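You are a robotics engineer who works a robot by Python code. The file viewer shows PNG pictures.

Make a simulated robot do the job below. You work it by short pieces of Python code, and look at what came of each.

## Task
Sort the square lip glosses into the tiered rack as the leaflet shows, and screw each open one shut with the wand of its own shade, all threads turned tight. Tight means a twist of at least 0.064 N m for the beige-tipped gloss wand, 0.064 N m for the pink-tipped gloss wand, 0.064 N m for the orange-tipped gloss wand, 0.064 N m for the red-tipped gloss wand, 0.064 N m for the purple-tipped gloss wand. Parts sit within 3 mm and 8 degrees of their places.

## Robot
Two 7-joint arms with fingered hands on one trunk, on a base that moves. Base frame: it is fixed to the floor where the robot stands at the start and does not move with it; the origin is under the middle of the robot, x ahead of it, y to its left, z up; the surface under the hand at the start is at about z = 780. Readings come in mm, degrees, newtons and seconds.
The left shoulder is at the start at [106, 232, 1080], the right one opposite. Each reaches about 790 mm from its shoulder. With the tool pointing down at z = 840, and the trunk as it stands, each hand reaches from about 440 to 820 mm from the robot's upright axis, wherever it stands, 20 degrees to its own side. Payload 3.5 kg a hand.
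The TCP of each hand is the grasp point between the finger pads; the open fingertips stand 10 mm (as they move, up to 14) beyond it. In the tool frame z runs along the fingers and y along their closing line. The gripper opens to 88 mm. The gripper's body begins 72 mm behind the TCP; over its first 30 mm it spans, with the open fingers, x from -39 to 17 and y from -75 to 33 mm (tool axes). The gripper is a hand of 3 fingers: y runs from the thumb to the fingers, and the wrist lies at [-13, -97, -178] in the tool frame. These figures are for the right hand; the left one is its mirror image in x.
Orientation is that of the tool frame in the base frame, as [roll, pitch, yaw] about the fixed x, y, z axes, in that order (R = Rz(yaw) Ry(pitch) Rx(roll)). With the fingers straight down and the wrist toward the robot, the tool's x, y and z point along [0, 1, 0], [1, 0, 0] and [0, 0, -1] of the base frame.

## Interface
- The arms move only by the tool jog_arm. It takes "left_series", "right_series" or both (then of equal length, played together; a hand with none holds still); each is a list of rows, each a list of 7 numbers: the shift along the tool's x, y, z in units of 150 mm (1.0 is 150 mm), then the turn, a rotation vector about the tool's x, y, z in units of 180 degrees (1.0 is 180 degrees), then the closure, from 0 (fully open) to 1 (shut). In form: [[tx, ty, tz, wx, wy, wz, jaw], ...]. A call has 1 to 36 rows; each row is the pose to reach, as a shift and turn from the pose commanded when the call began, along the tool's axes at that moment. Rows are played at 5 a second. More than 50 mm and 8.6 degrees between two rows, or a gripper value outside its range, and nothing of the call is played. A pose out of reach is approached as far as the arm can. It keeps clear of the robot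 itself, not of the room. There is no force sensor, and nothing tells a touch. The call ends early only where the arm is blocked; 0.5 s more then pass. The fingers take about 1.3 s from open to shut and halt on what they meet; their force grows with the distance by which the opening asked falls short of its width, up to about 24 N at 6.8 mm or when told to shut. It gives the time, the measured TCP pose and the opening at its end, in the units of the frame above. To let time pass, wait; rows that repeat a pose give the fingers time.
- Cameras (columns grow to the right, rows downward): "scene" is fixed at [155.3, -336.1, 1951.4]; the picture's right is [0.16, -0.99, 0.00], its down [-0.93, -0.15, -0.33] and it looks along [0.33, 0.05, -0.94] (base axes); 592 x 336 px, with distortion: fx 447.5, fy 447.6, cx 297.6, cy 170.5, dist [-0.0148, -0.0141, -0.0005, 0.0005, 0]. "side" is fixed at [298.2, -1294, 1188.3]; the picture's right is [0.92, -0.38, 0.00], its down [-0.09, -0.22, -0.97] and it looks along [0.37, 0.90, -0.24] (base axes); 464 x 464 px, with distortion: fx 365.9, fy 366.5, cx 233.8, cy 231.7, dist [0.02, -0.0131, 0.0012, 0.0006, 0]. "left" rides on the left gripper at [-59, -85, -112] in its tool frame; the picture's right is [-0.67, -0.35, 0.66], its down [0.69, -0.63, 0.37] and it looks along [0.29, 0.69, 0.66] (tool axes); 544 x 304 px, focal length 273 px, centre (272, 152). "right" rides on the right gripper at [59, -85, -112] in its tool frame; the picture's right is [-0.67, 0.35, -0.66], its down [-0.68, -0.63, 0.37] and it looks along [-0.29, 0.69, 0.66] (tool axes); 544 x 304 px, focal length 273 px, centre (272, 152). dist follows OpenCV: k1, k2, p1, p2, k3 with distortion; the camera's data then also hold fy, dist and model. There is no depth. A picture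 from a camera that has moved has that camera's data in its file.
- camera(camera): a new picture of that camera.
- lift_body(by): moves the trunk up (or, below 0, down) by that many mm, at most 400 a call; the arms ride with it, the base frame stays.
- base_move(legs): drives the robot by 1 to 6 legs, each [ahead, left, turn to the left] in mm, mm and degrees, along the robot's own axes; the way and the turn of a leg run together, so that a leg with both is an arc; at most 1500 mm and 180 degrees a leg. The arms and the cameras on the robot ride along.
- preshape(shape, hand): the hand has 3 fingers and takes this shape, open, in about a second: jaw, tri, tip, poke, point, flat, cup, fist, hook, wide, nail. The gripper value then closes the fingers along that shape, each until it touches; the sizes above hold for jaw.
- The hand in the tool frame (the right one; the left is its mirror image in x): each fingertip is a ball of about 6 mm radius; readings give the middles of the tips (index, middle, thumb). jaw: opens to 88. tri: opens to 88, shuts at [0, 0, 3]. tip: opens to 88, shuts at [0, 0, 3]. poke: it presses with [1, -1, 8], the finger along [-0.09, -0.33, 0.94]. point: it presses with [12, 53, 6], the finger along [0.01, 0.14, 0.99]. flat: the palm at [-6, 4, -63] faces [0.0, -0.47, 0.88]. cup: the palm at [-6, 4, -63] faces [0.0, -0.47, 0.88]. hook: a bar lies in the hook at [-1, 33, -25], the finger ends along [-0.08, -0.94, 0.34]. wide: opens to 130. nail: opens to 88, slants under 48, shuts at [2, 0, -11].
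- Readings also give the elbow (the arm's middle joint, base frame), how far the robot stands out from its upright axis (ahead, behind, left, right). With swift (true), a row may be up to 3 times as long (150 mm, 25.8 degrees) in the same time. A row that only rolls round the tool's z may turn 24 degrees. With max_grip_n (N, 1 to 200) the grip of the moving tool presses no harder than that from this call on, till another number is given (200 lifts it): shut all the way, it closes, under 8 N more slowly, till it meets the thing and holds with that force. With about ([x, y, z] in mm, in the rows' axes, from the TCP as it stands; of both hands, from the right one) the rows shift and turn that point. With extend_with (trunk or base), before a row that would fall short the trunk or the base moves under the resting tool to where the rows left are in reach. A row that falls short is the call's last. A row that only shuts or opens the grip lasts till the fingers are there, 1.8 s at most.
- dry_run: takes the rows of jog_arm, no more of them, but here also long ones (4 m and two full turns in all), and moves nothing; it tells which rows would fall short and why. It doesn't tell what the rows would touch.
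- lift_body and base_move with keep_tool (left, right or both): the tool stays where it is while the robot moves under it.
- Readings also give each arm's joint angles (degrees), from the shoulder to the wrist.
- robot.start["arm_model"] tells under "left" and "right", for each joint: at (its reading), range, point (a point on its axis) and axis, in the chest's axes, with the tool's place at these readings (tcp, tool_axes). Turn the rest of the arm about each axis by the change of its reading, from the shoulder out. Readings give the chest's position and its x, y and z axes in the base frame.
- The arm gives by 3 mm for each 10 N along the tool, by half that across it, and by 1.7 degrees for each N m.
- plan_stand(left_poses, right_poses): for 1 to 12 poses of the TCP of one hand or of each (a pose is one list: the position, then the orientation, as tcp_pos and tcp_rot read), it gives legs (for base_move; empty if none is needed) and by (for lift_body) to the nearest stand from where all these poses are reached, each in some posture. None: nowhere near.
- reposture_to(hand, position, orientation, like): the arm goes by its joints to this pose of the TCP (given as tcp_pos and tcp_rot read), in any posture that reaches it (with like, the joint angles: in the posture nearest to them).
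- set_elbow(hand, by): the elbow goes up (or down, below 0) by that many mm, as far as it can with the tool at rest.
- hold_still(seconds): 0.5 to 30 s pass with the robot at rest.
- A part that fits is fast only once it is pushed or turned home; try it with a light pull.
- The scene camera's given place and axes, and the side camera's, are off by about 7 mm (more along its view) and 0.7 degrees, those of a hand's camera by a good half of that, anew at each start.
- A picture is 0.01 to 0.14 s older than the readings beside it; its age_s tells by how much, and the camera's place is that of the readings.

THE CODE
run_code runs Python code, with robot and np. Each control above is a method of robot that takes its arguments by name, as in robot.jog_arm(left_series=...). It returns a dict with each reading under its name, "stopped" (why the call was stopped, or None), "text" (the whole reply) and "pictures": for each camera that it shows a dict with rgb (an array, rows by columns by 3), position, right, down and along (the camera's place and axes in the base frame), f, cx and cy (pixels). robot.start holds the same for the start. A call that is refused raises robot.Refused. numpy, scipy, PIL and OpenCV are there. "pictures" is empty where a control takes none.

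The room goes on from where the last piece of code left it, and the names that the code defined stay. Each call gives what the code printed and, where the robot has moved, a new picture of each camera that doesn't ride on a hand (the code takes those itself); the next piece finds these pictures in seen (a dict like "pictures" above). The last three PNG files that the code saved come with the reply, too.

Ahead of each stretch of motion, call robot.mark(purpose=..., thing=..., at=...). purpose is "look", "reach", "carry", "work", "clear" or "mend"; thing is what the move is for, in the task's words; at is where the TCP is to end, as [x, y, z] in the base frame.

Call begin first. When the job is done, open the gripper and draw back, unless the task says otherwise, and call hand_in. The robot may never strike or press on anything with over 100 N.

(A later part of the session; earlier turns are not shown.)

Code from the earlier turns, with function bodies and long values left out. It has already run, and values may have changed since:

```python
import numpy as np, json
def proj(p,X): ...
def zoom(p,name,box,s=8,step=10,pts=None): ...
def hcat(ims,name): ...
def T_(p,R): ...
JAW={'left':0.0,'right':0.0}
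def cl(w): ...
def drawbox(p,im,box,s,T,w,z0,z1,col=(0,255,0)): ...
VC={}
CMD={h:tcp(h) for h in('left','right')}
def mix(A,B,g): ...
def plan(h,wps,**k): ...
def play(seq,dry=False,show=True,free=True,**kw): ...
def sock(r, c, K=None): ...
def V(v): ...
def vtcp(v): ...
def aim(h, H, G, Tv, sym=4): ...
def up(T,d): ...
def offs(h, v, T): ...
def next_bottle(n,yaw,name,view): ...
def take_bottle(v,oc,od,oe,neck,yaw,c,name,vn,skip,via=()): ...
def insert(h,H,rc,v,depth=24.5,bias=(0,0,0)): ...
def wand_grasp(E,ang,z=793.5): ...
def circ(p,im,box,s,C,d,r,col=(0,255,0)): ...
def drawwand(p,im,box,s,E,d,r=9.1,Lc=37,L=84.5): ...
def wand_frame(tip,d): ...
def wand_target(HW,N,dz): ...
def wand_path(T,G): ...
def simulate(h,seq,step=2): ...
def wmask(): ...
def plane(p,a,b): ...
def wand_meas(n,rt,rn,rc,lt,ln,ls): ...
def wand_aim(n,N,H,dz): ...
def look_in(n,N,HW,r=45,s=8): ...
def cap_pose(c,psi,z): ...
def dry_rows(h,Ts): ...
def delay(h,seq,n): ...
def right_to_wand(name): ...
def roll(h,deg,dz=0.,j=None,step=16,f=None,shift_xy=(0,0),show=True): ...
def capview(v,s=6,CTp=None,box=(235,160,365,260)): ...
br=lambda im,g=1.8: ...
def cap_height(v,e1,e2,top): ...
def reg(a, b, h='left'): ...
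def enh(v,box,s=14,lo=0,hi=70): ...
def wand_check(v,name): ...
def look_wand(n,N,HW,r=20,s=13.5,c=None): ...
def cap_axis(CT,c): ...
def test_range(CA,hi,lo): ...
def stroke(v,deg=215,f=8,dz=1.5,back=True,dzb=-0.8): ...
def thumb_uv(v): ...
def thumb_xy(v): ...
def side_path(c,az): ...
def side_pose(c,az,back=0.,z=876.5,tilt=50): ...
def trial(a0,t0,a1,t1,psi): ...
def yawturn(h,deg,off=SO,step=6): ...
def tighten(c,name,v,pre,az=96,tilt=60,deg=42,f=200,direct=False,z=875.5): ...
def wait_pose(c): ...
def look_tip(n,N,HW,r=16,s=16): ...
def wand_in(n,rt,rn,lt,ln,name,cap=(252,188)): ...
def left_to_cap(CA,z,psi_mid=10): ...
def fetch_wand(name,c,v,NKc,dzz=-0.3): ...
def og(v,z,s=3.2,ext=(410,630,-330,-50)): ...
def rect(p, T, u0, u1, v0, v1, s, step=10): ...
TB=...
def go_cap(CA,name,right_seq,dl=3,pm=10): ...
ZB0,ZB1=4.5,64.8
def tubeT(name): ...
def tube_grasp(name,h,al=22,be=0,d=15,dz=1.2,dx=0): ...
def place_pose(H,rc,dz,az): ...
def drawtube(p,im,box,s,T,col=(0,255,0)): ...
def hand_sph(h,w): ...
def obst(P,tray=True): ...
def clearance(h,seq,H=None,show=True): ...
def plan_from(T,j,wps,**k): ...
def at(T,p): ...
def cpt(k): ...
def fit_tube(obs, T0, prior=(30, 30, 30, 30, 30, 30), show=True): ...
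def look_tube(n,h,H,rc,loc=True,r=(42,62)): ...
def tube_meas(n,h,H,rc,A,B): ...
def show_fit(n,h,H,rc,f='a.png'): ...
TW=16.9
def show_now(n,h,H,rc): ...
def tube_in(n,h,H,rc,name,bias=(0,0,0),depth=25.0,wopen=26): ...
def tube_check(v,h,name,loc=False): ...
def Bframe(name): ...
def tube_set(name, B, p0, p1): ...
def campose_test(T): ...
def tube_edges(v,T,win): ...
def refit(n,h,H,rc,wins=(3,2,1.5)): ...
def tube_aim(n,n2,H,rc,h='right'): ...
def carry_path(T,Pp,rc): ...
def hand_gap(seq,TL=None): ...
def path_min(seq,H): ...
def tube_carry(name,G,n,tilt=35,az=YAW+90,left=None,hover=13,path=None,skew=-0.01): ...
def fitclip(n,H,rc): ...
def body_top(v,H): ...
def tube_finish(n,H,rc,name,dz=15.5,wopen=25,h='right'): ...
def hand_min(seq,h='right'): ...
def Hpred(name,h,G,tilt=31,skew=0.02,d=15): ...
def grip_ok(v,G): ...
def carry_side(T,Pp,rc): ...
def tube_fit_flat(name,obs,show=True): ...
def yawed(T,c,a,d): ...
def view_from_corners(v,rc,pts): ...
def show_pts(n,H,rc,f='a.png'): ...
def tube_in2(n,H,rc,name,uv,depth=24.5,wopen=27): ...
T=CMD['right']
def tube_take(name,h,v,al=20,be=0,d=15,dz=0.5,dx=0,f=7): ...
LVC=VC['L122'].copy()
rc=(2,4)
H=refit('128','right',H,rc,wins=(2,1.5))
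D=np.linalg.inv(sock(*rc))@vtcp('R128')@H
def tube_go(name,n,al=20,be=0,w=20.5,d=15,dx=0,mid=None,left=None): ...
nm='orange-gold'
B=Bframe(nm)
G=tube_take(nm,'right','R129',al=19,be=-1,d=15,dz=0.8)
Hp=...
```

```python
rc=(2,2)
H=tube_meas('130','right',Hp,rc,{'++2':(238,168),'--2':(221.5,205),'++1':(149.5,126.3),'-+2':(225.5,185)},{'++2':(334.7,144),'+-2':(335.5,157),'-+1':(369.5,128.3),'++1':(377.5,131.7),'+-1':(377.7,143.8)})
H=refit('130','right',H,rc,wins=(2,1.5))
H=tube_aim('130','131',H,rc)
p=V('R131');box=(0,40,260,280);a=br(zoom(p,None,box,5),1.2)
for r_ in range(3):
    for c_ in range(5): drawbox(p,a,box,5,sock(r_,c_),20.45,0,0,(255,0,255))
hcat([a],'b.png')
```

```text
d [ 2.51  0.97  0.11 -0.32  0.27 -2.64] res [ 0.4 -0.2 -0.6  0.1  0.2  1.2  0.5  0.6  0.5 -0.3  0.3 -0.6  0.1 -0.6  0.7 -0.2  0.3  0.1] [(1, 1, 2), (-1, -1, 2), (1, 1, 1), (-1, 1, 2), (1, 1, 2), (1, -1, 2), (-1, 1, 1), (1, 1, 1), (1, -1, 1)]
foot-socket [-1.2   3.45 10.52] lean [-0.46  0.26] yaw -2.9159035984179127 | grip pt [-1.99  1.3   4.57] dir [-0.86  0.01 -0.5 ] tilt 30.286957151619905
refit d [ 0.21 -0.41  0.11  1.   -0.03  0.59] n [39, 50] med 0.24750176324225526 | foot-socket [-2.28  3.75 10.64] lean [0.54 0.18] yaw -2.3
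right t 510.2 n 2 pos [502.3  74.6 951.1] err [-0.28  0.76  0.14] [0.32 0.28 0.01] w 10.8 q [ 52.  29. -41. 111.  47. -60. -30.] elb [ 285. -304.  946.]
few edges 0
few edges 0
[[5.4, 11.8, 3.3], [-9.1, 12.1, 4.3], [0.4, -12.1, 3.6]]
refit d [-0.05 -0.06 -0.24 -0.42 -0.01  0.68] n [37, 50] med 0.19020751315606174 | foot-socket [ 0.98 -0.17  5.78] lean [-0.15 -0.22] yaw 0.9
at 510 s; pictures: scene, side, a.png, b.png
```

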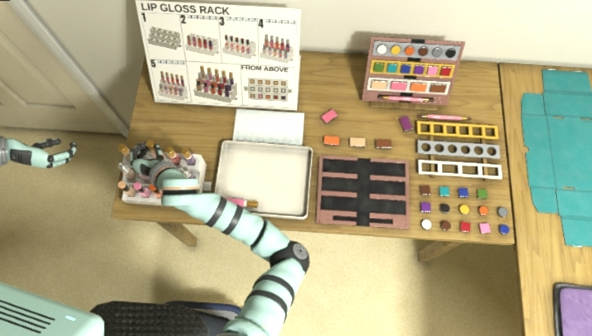

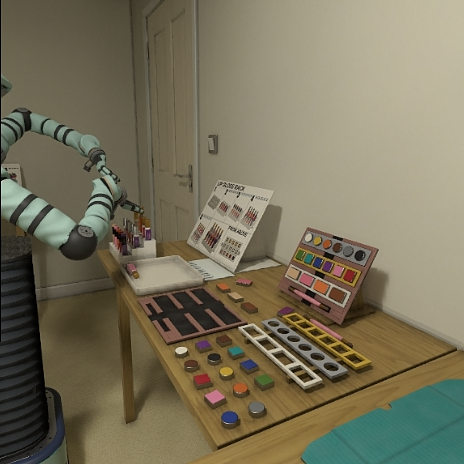

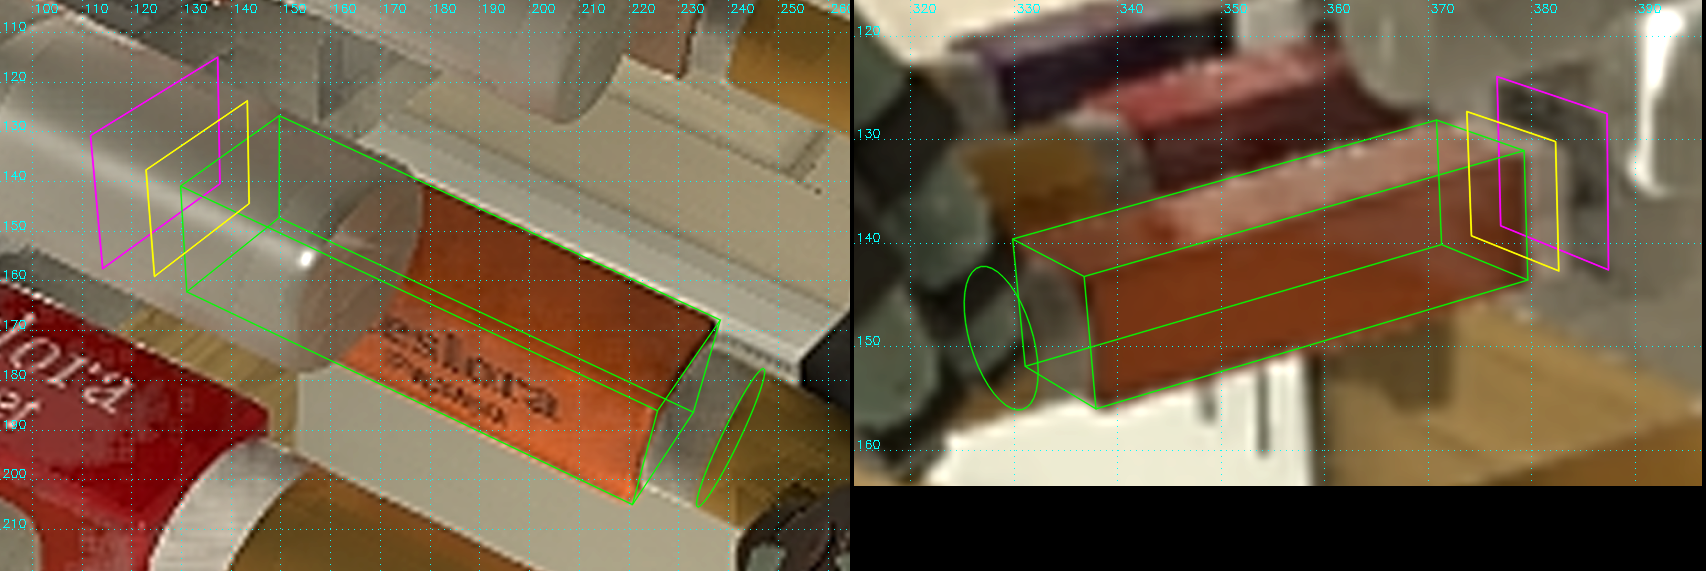

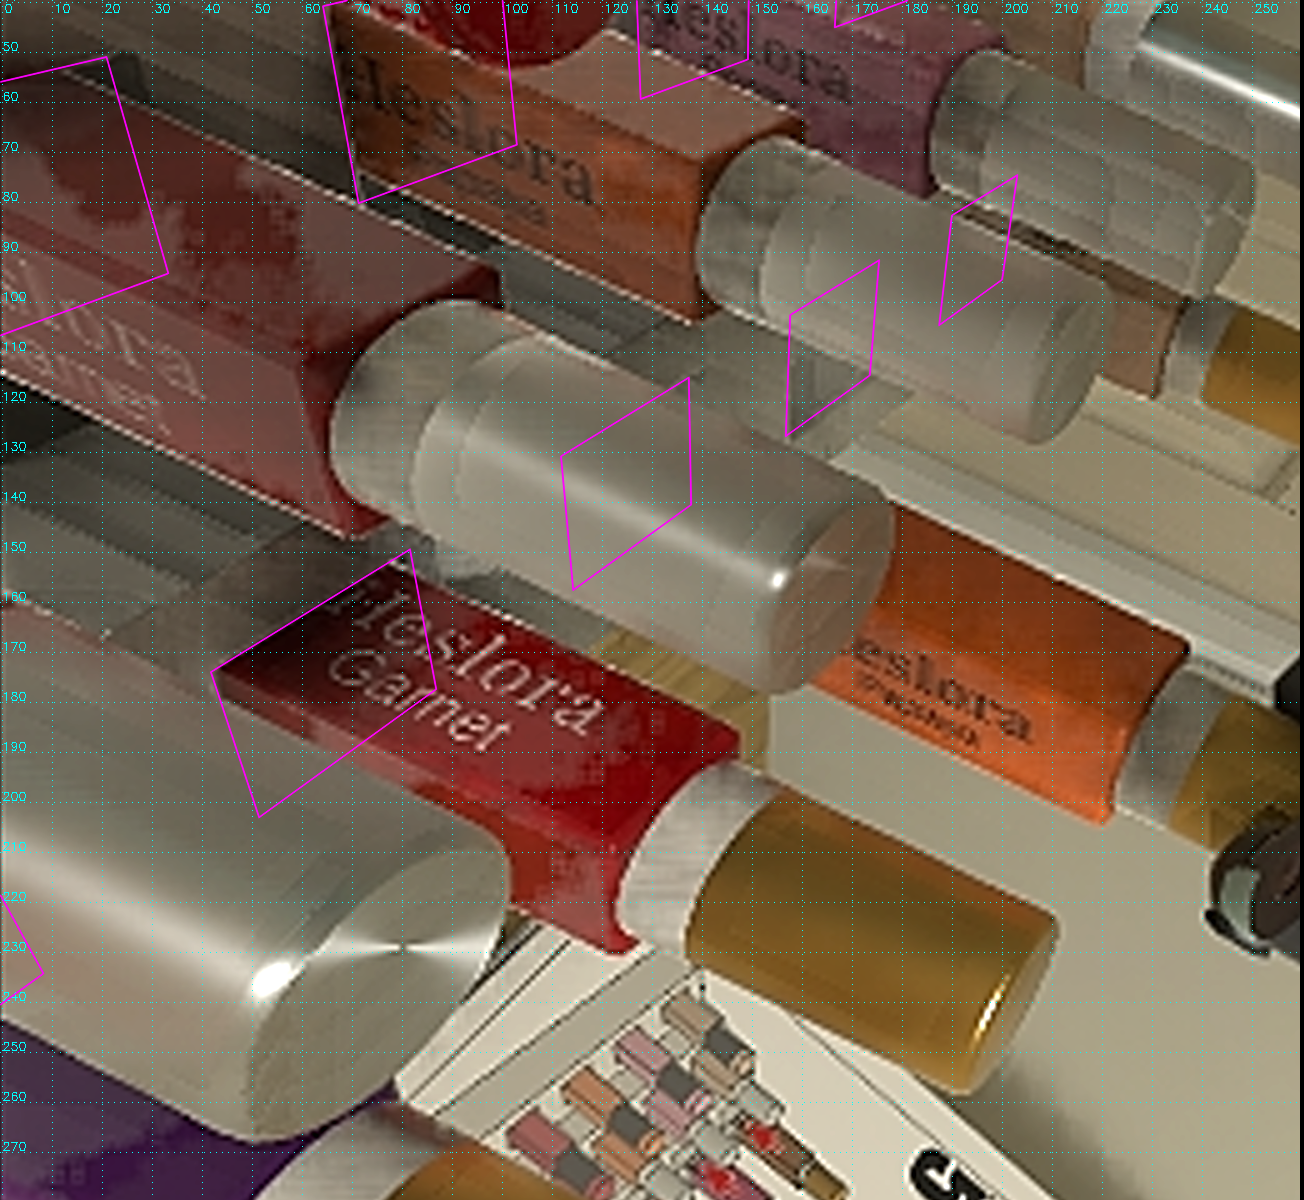

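```python
ok=tube_in('131','right',H,rc,'orange lip gloss, gold cap',depth=24,wopen=24)
print(ok)
```

```text
right t 511.0 n 3 pos [503.6  75.8 937.7] err [1.85 1.45 1.49] [-0.07  0.21  0.04] w 10.8 q [ 51.  28. -42. 111.  45. -60. -30.] elb [ 281. -305.  940.]
colour end 64.5 64.5
right t 511.9 n 3 pos [502.6  75.  922.2] err [0.85 0.65 0.99] [-0.07  0.21  0.04] w 10.8 q [ 49.  28. -42. 110.  43. -58. -32.] elb [ 272. -306.  932.]
colour end 70.0
right w 24.3 [[4.3, 18.4, 4.3], [-8.8, 18.7, 3.8], [-0.1, -18.7, 2.0]] [502.8  74.7 922.5] None
True
at 514 s; pictures: scene, side, a.png
```

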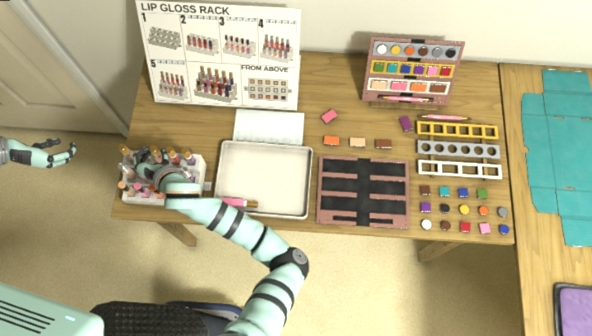

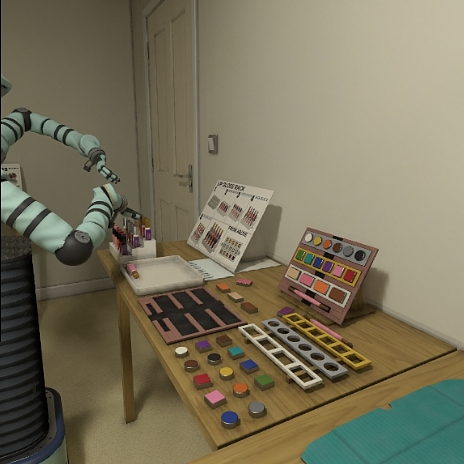

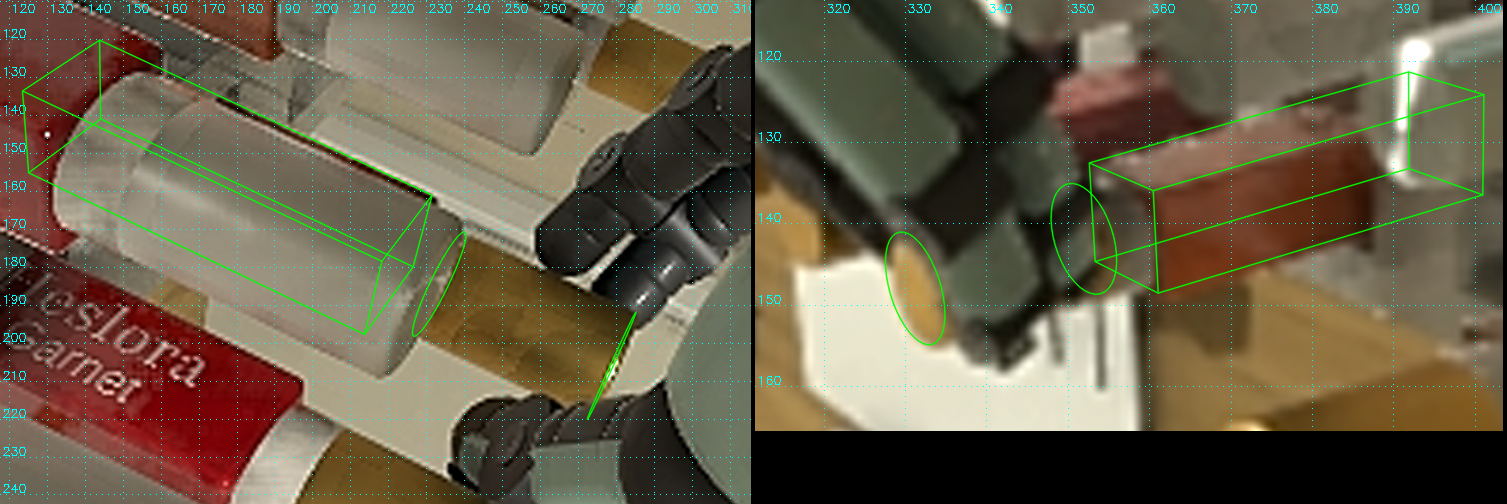

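```python
import inspect
nm='pink-gold'
tube_go(nm,'132',al=19,be=-4,w=19.5,dx=0.5)
```

```text
0:cap22/7 3 | 1:cap22/7 17 | 2:cap23/7 25 | 3:cap24/0 28 | 4:cap24/7 33 | 5:cap24/7 42 | 6:cap24/7 48 | 7:cap24/7 52 | 8:cap24/8 58 | 9:cap24/9 64 | 10:cap14/9 71 | 11:cap14/9 78 | 12:cap14/9 88 | 13:tray/0 90 | 14:tray/15 82 | 15:tray/15 69 | 16:tray/15 47 | 17:tray/15 29 | 18:tray/15 12 | 19:tray/15 1
2.5719865327414686 25.147675746068984
21 rows; every row is in reach
right fingertips at the last pose, as now bent (base frame): [[463.0, -166.0, 793.0], [464.0, -179.0, 789.0], [427.0, -174.0, 796.0]]
right t 518.0 n 20 pos [ 446.2 -174.1  820.9] err [ 1.26 -0.69  0.94] [-0.05 -0.12 -0.21] w 17.6 q [  17.   29.   -4.  120.   64. -100.   65.] elb [ 136. -370.  866.]
at 518 s; pictures: scene, side, a.png
```

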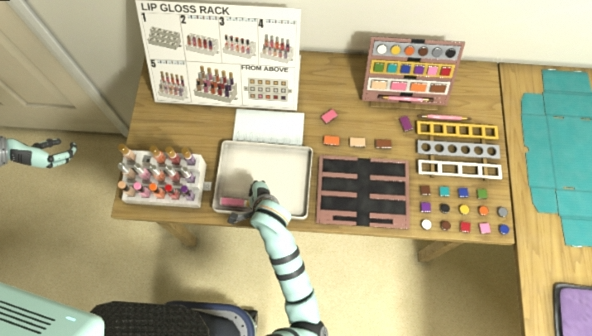

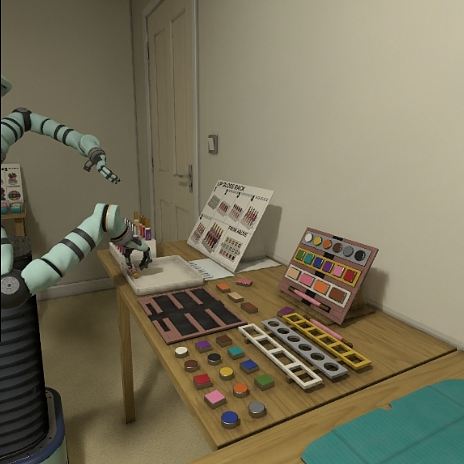

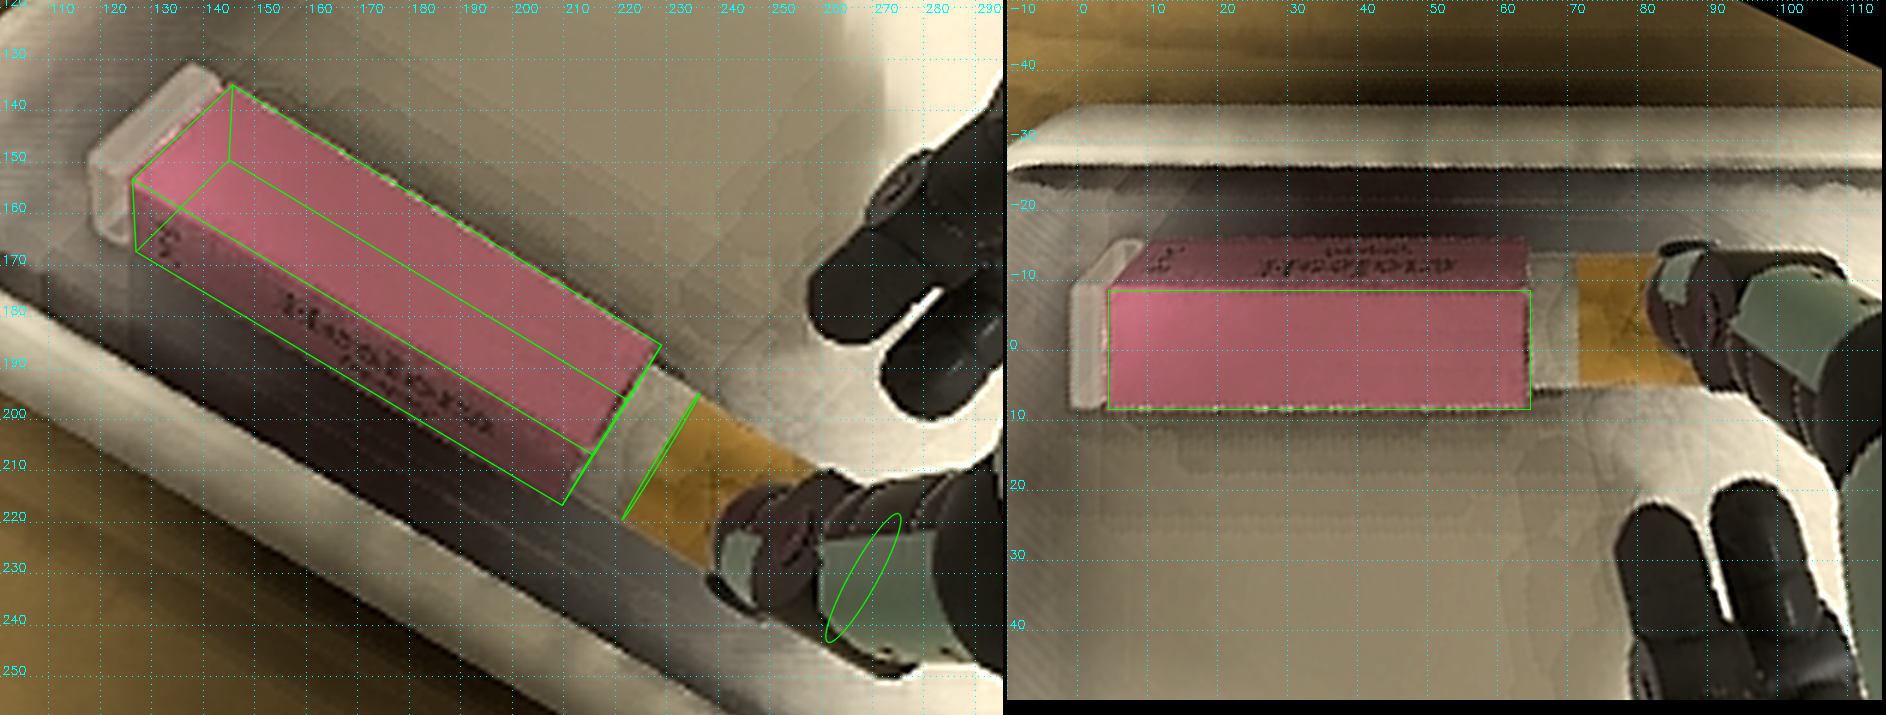

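```python
B=Bframe(nm); tube_set(nm,B,(4.1,-0.2),(63.8,-0.2))
G=tube_take(nm,'right','R132',al=19,be=-4,d=15,dz=0.8,dx=0.3)
print(JAW['right'],grip_ok('R132',G))
```

```text
pink-gold (np.float64(445.02458073651235), np.float64(-189.3628813185099), np.float64(4.046842082748645)) -> [ 444.75 -188.38] 4.0468420827486415 len 59.69999999999999
right t 519.3 n 4 pos [ 444.5 -172.4  797.6] err [ 0.18 -0.54  1.72] [ 0.06 -0.11  0.28] w 17.8 q [ 16.  28.  -6. 118.  61. -95.  61.] elb [ 124. -367.  859.]
before closing [ 0.54 -0.44  1.14]
right w 13.7 [[5.1, 12.2, 3.6], [-9.1, 13.0, 2.5], [-0.6, -14.1, 1.7]] [ 445.4 -171.3  797.2] None
off target [0.74 0.89 0.8 ]
1.0 True
at 520 s; pictures: scene, side, b.png
```

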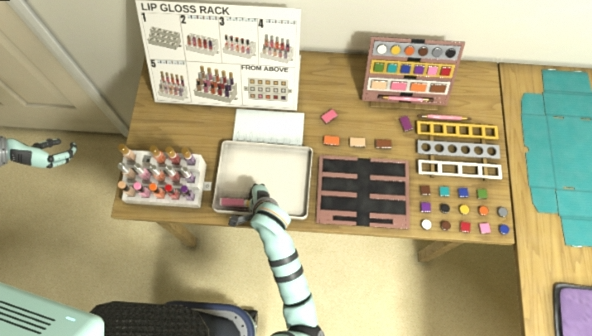

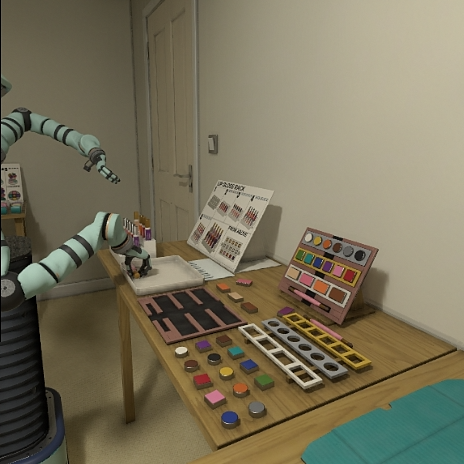

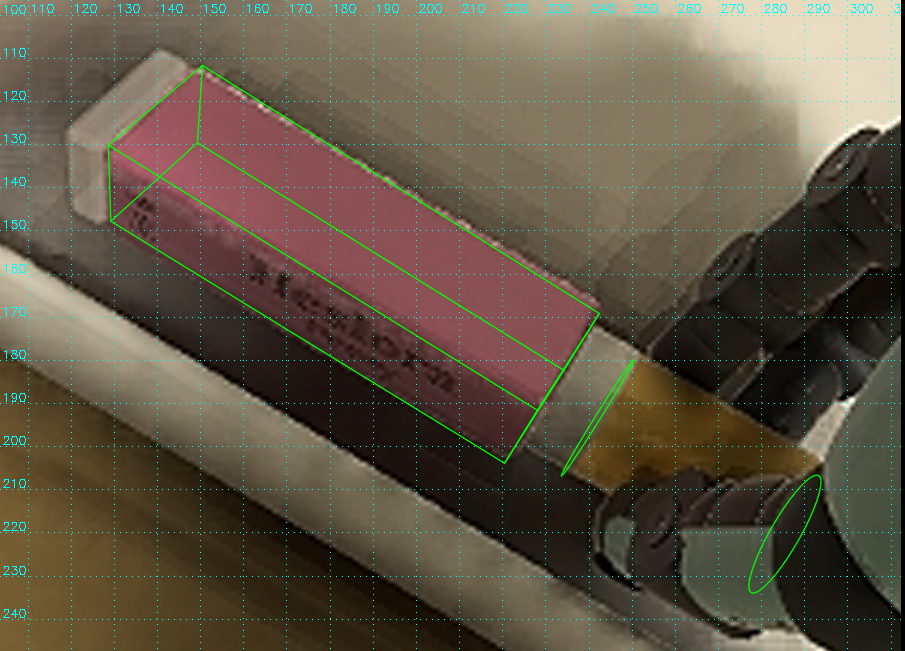

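```python
rc=TB[nm][4]
if JAW['right']==1 and grip_ok('R132',G):
    Hp=tube_carry(nm,G,'133',tilt=30,skew=0.0)
```

```text
0:tray/15 -7 [tray -21] | 1:tray/15 21 [tray 2] | 2:tray/15 42 [tray 17] | 3:tray/15 63 [tray 30] | 4:tray/0 83 [tier1 43] | 5:cap14/9 98 [cap04 43] | 6:cap24/9 91 [cap04 42] | 7:cap24/9 82 [cap14 39] | 8:cap24/9 75 [cap14 36] | 9:cap24/9 71 [cap14 35] | 10:cap24/9 68 [cap14 37] | 11:cap24/9 69 [cap24 36] | 12:cap24/9 71 [cap24 35] | 13:cap24/9 75 [cap24 38] | 14:cap24/7 68 [cap24 23] | 15:cap24/7 63 [cap24 13] | 16:cap22/8 61 [cap23 16] | 17:cap22/7 59 [cap22 19] | 18:cap20/9 56 [cap22 18] | 19:cap20/7 44 [cap22 21] | 20:cap20/7 28 [cap22 23] | 21:cap20/7 19 [tier2 13]
0:cap20/17 0 | 1:cap20/17 -3
hand gap 50.74434204652238 tube gap 12.825749658554795
23 rows; every row is in reach
right fingertips at the last pose, as now bent (base frame): [[497.0, 131.0, 914.0], [502.0, 132.0, 927.0], [501.0, 105.0, 919.0]]
right t 525.1 n 22 pos [498.  120.6 959.2] err [0.83 2.37 1.42] [0.14 0.12 0.05] w 12.9 q [ 54.  17. -41. 107.  39. -71. -22.] elb [ 284. -246.  936.]
few edges 0
few edges 0
[[5.4, 11.1, 3.4], [-8.6, 12.2, 2.9], [0.0, -14.0, 2.1]]
at 525 s; pictures: scene, side, a.png
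```

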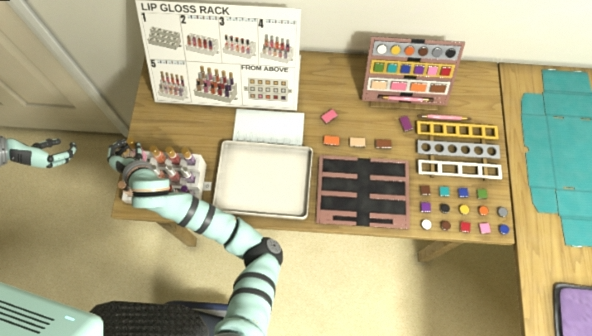

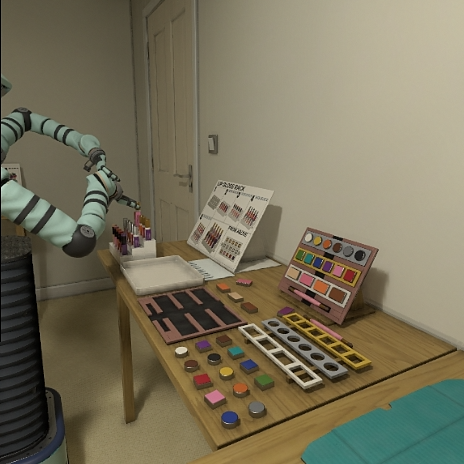

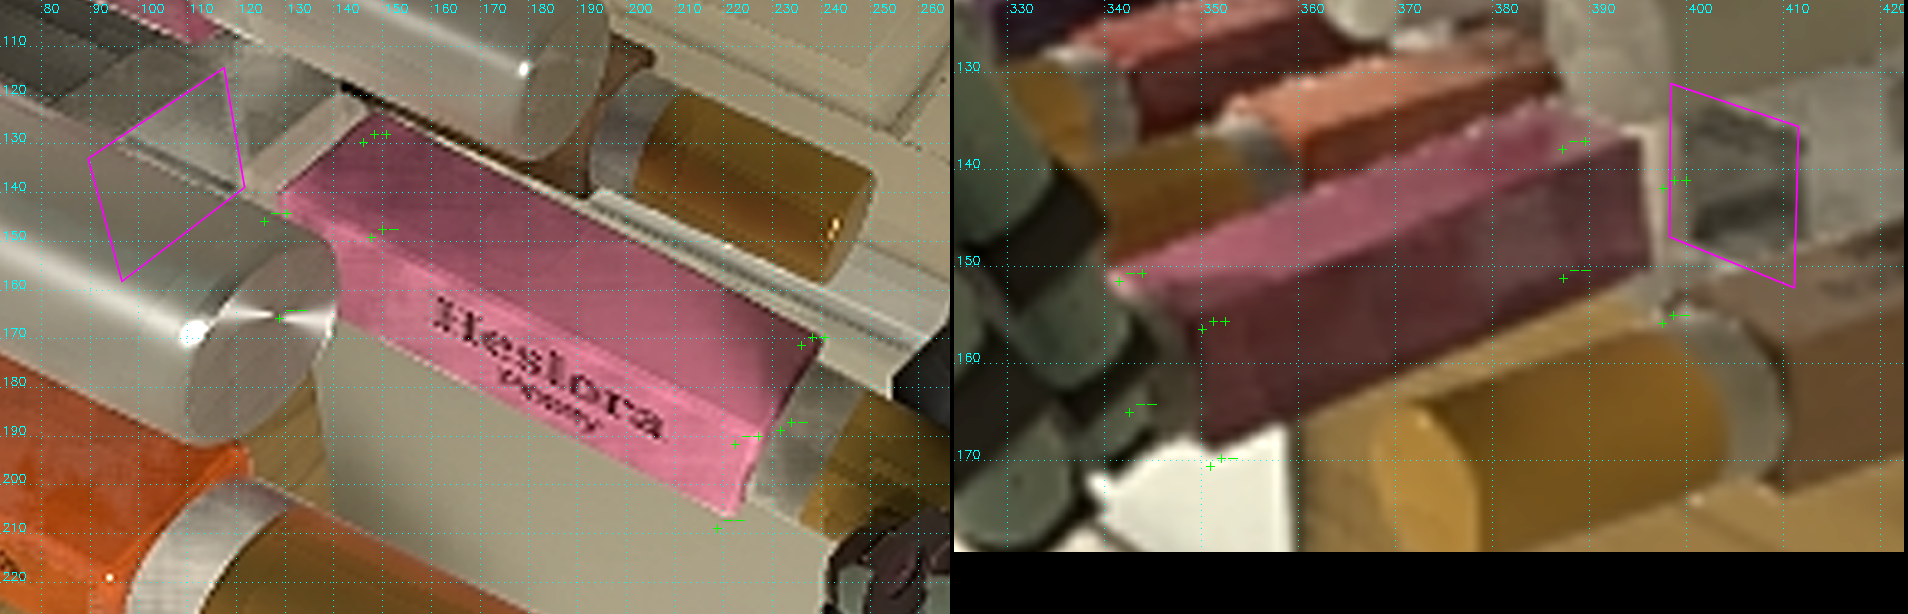

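```python
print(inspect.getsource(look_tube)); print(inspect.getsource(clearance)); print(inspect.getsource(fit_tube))
T=vtcp('R133')@Hp
for v in ['R133','L133']:
    print(v)
    for sx in (1,-1):
        for sy in (1,-1):
            for k,z in ((0,ZB0),(1,ZB1)):
                print(('+' if sx>0 else '-')+('+' if sy>0 else '-')+str(k), np.round(proj(V(v),[(T@[sx*8.5,sy*8.5,z,1])[:3]])[0],1), end=' | ')
    print()
hcat([br(zoom(V('R133'),None,(105,110,255,220),7),1.2),br(zoom(V('L133'),None,(332,122,417,178),11),1.3)],'a.png')
```

```text
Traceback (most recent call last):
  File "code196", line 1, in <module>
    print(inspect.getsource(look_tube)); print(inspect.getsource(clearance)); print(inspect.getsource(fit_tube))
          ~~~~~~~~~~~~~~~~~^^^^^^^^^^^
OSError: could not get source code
at 525 s; pictures: none, as the robot has not moved
```

```python
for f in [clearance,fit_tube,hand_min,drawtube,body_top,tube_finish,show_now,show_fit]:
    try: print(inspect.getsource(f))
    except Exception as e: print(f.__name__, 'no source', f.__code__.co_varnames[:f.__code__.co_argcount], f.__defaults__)
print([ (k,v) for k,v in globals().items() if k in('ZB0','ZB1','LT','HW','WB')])
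T=vtcp('R133')@Hp
for v in ['R133','L133']:
    print(v)
    for sx in (1,-1):
        for sy in (1,-1):
            for k,z in ((0,4.2),(1,ZB1)):
                print(('+' if sx>0 else '-')+('+' if sy>0 else '-')+str(k), np.round(proj(V(v),[(T@[sx*8.5,sy*8.5,z,1])[:3]])[0],1), end=' | ')
    print()
hcat([br(zoom(V('R133'),None,(105,110,255,220),7),1.2),br(zoom(V('L133'),None,(332,122,417,178),11),1.3)],'a.png')
```

```text
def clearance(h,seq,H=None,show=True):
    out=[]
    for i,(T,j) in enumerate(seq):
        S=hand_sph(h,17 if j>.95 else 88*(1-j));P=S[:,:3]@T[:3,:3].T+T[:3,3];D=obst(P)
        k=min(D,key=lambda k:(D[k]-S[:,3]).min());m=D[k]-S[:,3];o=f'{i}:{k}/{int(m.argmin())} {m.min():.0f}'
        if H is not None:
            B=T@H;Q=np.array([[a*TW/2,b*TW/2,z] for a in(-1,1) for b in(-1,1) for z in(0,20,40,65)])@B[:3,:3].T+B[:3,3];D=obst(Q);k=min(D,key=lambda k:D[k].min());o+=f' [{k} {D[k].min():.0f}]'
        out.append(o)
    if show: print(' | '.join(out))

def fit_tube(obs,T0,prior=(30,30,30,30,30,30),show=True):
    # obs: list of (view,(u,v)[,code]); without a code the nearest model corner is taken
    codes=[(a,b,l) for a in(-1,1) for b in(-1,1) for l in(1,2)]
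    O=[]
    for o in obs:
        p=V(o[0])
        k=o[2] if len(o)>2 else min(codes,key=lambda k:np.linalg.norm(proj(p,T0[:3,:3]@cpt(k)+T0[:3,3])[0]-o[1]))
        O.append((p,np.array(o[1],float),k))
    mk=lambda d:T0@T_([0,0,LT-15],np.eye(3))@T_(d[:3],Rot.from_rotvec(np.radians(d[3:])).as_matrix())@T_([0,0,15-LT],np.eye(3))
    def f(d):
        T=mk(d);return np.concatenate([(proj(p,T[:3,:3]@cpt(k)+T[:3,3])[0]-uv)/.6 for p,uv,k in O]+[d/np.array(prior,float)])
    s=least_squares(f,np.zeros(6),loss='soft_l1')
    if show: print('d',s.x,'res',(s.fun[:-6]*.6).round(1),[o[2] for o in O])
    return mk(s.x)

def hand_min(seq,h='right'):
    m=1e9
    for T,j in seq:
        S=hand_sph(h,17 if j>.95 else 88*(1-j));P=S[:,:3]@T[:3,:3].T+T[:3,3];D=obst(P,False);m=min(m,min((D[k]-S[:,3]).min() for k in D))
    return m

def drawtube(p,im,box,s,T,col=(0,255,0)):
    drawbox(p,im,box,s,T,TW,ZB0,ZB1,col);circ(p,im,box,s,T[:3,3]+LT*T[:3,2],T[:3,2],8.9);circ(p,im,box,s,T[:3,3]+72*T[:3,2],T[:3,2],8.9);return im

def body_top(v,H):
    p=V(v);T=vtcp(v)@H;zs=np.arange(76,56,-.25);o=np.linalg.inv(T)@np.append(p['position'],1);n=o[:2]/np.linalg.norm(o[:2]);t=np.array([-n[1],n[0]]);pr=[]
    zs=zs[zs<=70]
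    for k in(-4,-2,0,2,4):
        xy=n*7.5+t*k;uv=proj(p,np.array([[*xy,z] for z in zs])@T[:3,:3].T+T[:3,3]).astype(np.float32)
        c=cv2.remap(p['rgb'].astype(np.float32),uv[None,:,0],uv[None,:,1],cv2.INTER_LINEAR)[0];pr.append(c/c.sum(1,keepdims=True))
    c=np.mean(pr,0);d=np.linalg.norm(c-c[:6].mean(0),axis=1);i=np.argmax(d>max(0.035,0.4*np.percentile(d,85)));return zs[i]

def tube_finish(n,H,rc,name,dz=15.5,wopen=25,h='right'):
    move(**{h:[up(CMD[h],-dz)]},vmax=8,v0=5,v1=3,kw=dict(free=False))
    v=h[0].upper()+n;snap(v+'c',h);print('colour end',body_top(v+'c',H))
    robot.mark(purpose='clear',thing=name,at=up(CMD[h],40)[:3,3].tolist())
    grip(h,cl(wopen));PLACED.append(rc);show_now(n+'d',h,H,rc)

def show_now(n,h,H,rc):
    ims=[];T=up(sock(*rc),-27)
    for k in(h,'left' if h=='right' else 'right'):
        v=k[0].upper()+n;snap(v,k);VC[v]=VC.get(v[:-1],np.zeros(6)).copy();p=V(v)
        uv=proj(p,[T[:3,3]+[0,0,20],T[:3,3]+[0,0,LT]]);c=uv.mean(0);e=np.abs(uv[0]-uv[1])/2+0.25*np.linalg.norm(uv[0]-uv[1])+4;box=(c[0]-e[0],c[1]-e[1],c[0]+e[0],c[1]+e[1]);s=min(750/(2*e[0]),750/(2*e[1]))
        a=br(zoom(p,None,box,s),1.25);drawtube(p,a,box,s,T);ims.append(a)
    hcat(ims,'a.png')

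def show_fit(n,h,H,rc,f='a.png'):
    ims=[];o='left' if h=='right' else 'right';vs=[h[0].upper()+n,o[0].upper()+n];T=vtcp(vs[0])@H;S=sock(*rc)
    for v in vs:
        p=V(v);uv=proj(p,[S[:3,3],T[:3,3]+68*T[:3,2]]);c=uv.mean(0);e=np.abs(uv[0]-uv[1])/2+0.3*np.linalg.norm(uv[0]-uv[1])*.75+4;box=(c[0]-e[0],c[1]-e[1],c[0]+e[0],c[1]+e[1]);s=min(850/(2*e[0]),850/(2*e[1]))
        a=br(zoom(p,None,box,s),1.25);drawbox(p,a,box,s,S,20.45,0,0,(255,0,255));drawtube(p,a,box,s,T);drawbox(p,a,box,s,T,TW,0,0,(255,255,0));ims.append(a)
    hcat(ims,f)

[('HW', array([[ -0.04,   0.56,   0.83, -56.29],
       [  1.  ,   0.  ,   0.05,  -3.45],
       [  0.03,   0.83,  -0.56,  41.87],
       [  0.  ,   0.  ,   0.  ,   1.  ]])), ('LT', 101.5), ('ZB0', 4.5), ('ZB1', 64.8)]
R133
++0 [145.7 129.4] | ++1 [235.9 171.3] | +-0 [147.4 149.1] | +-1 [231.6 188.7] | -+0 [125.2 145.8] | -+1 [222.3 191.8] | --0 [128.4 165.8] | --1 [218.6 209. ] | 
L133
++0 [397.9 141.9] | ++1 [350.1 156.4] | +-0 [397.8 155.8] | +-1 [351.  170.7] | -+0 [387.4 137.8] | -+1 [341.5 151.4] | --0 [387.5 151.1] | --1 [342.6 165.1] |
at 525 s; pictures: a.png
```

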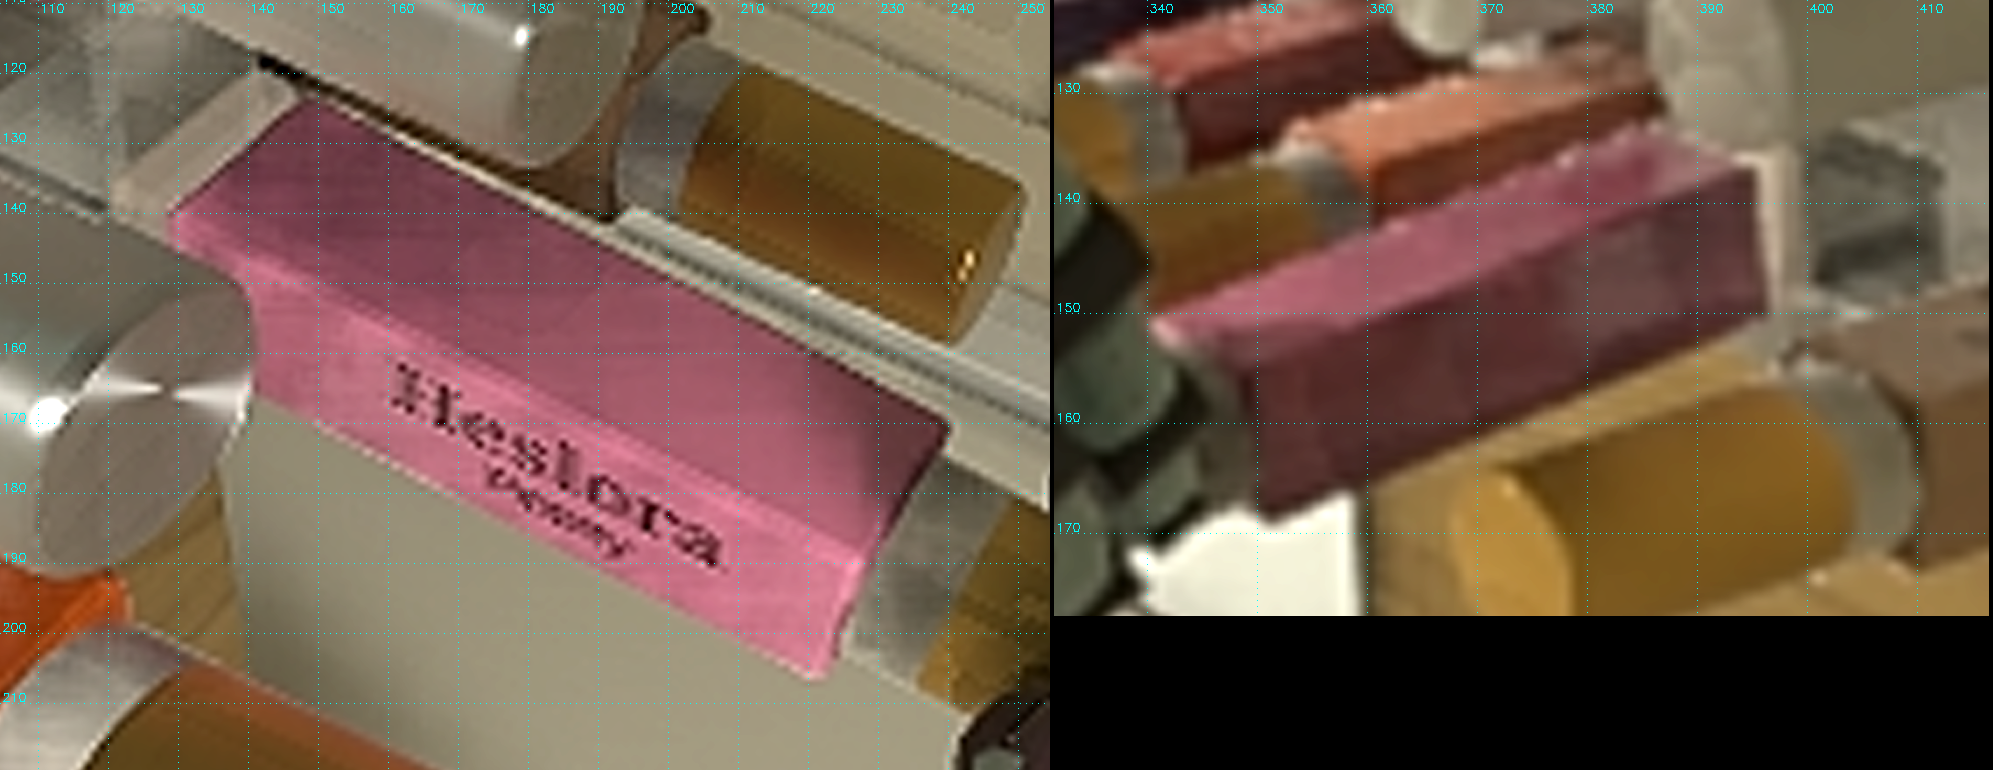

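```python
H=tube_meas('133','right',Hp,rc,{'++1':(149.3,123.3),'-+1':(128.5,140.0),'++2':(240.3,170.0),'-+2':(227.5,190.0),'--2':(222.0,207.0)},
 {'++1':(395.3,136.8),'+-1':(396.3,150.2),'-+1':(385.3,132.8),'++2':(349.3,155.0),'+-2':(350.3,169.3),'-+2':(340.3,150.3)})
H=refit('133','right',H,rc,wins=(2,1.5)); show_fit('133','right',H,rc)
Ga=aim('right',H,up(sock(*rc),4.5),vtcp('R133'))
clearance('right',[(Ga,1.0),(up(Ga,-15),1.0),(up(Ga,-28),1.0),(up(Ga,-28),cl(20)),(up(Ga,-28),cl(22))])
print(VC.get('R133'),VC.get('L133'),LVC)
```

```text
d [ 1.01  0.76  1.73  4.1   0.9  -0.34] res [-0.5 -0.  -0.1 -0.4  0.2 -0.2  0.3  0.2 -0.3 -0.2  0.4  0.1  0.1  0.5 -0.3  0.3 -0.9  0.3  0.  -0.1 -0.6  0.1] [(1, 1, 1), (-1, 1, 1), (1, 1, 2), (-1, 1, 2), (-1, -1, 2), (1, 1, 1), (1, -1, 1), (-1, 1, 1), (1, 1, 2), (1, -1, 2), (-1, 1, 2)]
foot-socket [-6.39  1.91 16.63] lean [4.08 0.72] yaw -0.324449662398024 | grip pt [-3.41 -0.5   3.79] dir [-0.9   0.01 -0.44] tilt 25.859595474014778
refit d [ 0.29 -0.14  0.22  0.52  0.3  -0.8 ] n [46, 50] med 0.23483623056265138 | foot-socket [-7.02  1.76 16.9 ] lean [4.6  1.02] yaw -1.1
0:cap20/8 13 | 1:cap22/1 7 | 2:cap20/17 3 | 3:cap20/17 2 | 4:cap20/17 2
[0. 0. 0. 0. 0. 0.] [-0.    0.    0.    0.32  0.27 -0.12] [-0.    0.    0.    0.32  0.27 -0.12]
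at 525 s; pictures: a.png
```

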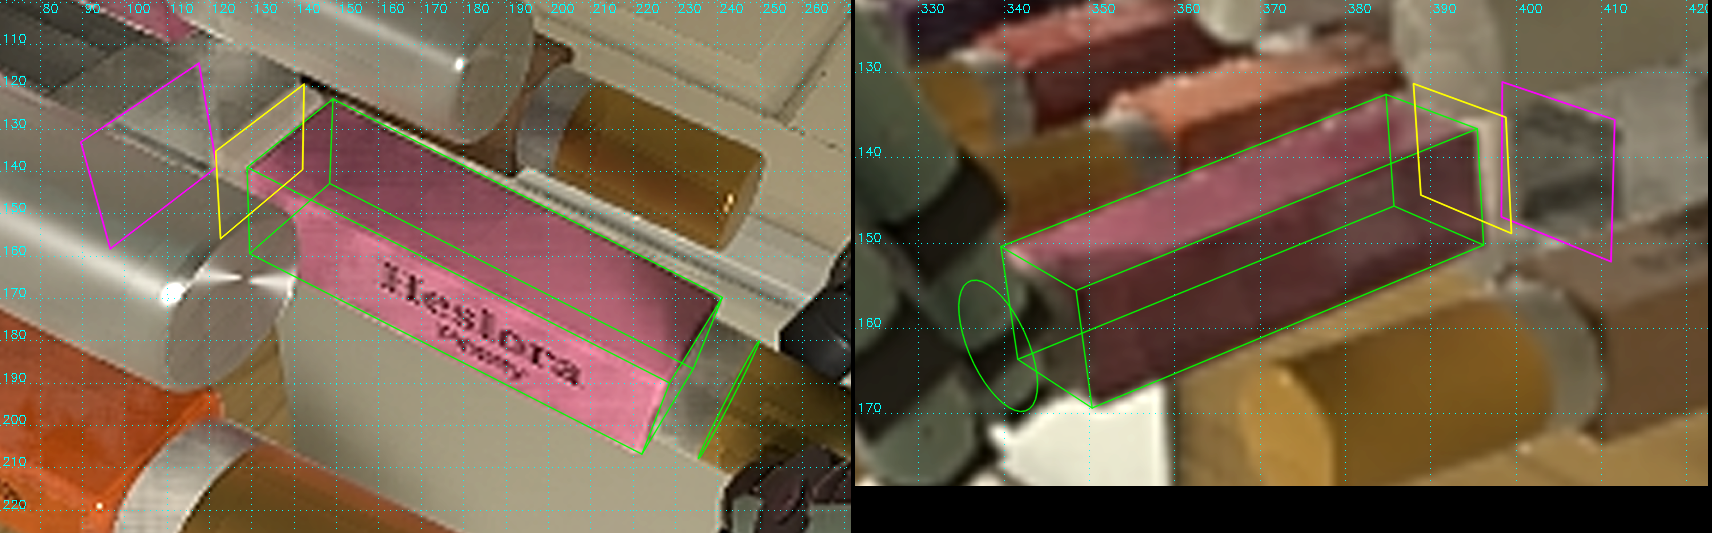

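```python
H=tube_aim('133','134',H,rc)
```

```text
right t 525.8 n 2 pos [498.2 117.9 947.5] err [0.3  2.41 1.89] [ 0.12  0.12 -0.13] w 12.9 q [ 50.  19. -43. 108.  32. -62. -26.] elb [ 274. -256.  922.]
few edges 0
few edges 0
[[5.4, 11.1, 3.4], [-8.6, 12.2, 2.9], [0.0, -14.0, 2.1]]
refit d [-0.08  1.26 -0.44 -0.4   1.13 -0.39] n [38, 50] med 0.2378028347748867 | foot-socket [ 0.23 -1.28  3.69] lean [-0.25  1.07] yaw -0.5
at 526 s; pictures: scene, side, a.png
```

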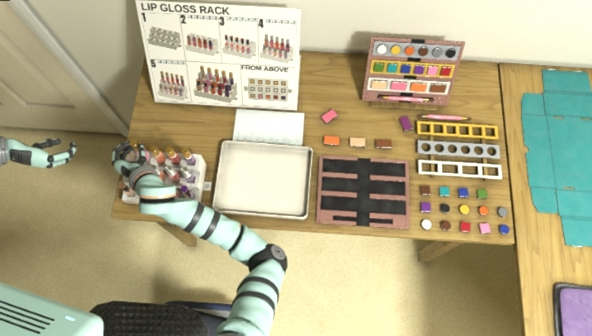

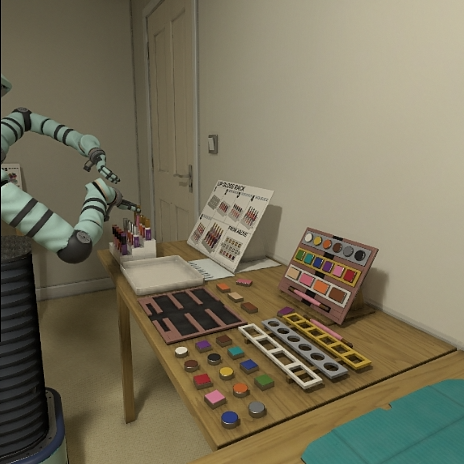

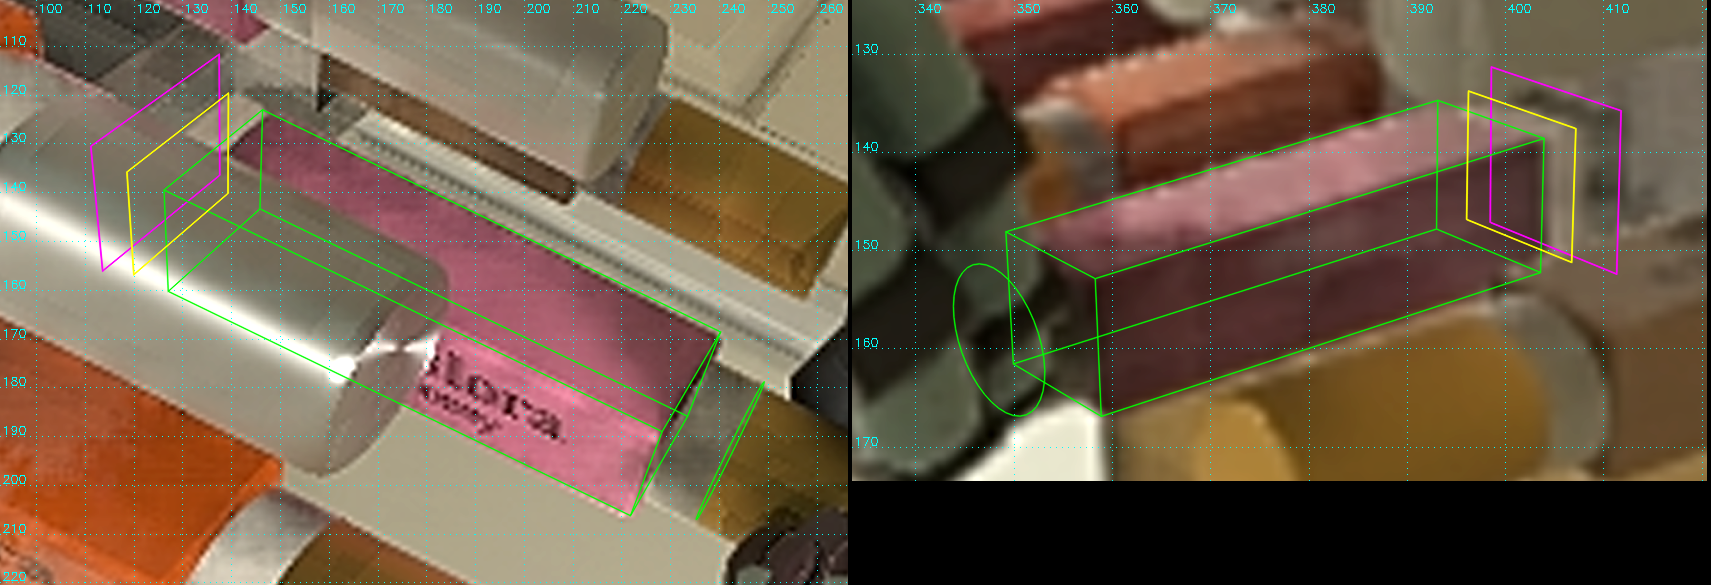

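```python
T=vtcp('R134')@H
ims=[]
for v,box,s in (('R134',(115,95,185,150),13),('L134',(385,122,422,160),19)):
    p=V(v);a=br(zoom(p,None,box,s),1.4);b=a.copy()
    for c in range(5): drawbox(p,b,box,s,sock(2,c),20.45,0,0,(255,0,255))
    drawbox(p,b,box,s,T,TW,0,0,(255,255,0))
    ims.append((a,b))
hcat([ims[0][0],ims[1][0]],'a.png');hcat([ims[0][1],ims[1][1]],'b.png')
print(V('R134')['position'],V('L134')['position'],sock(*rc))
print(body_top('R134',H))
```

```text
[386.58   8.77 939.82] [ 346.35  346.55 1079.14] [[  1.    -0.1    0.   503.03]
 [  0.1    1.     0.   117.5 ]
 [  0.     0.     1.   857.6 ]
 [  0.     0.     0.     1.  ]]
65.25
at 526 s; pictures: a.png, b.png
```

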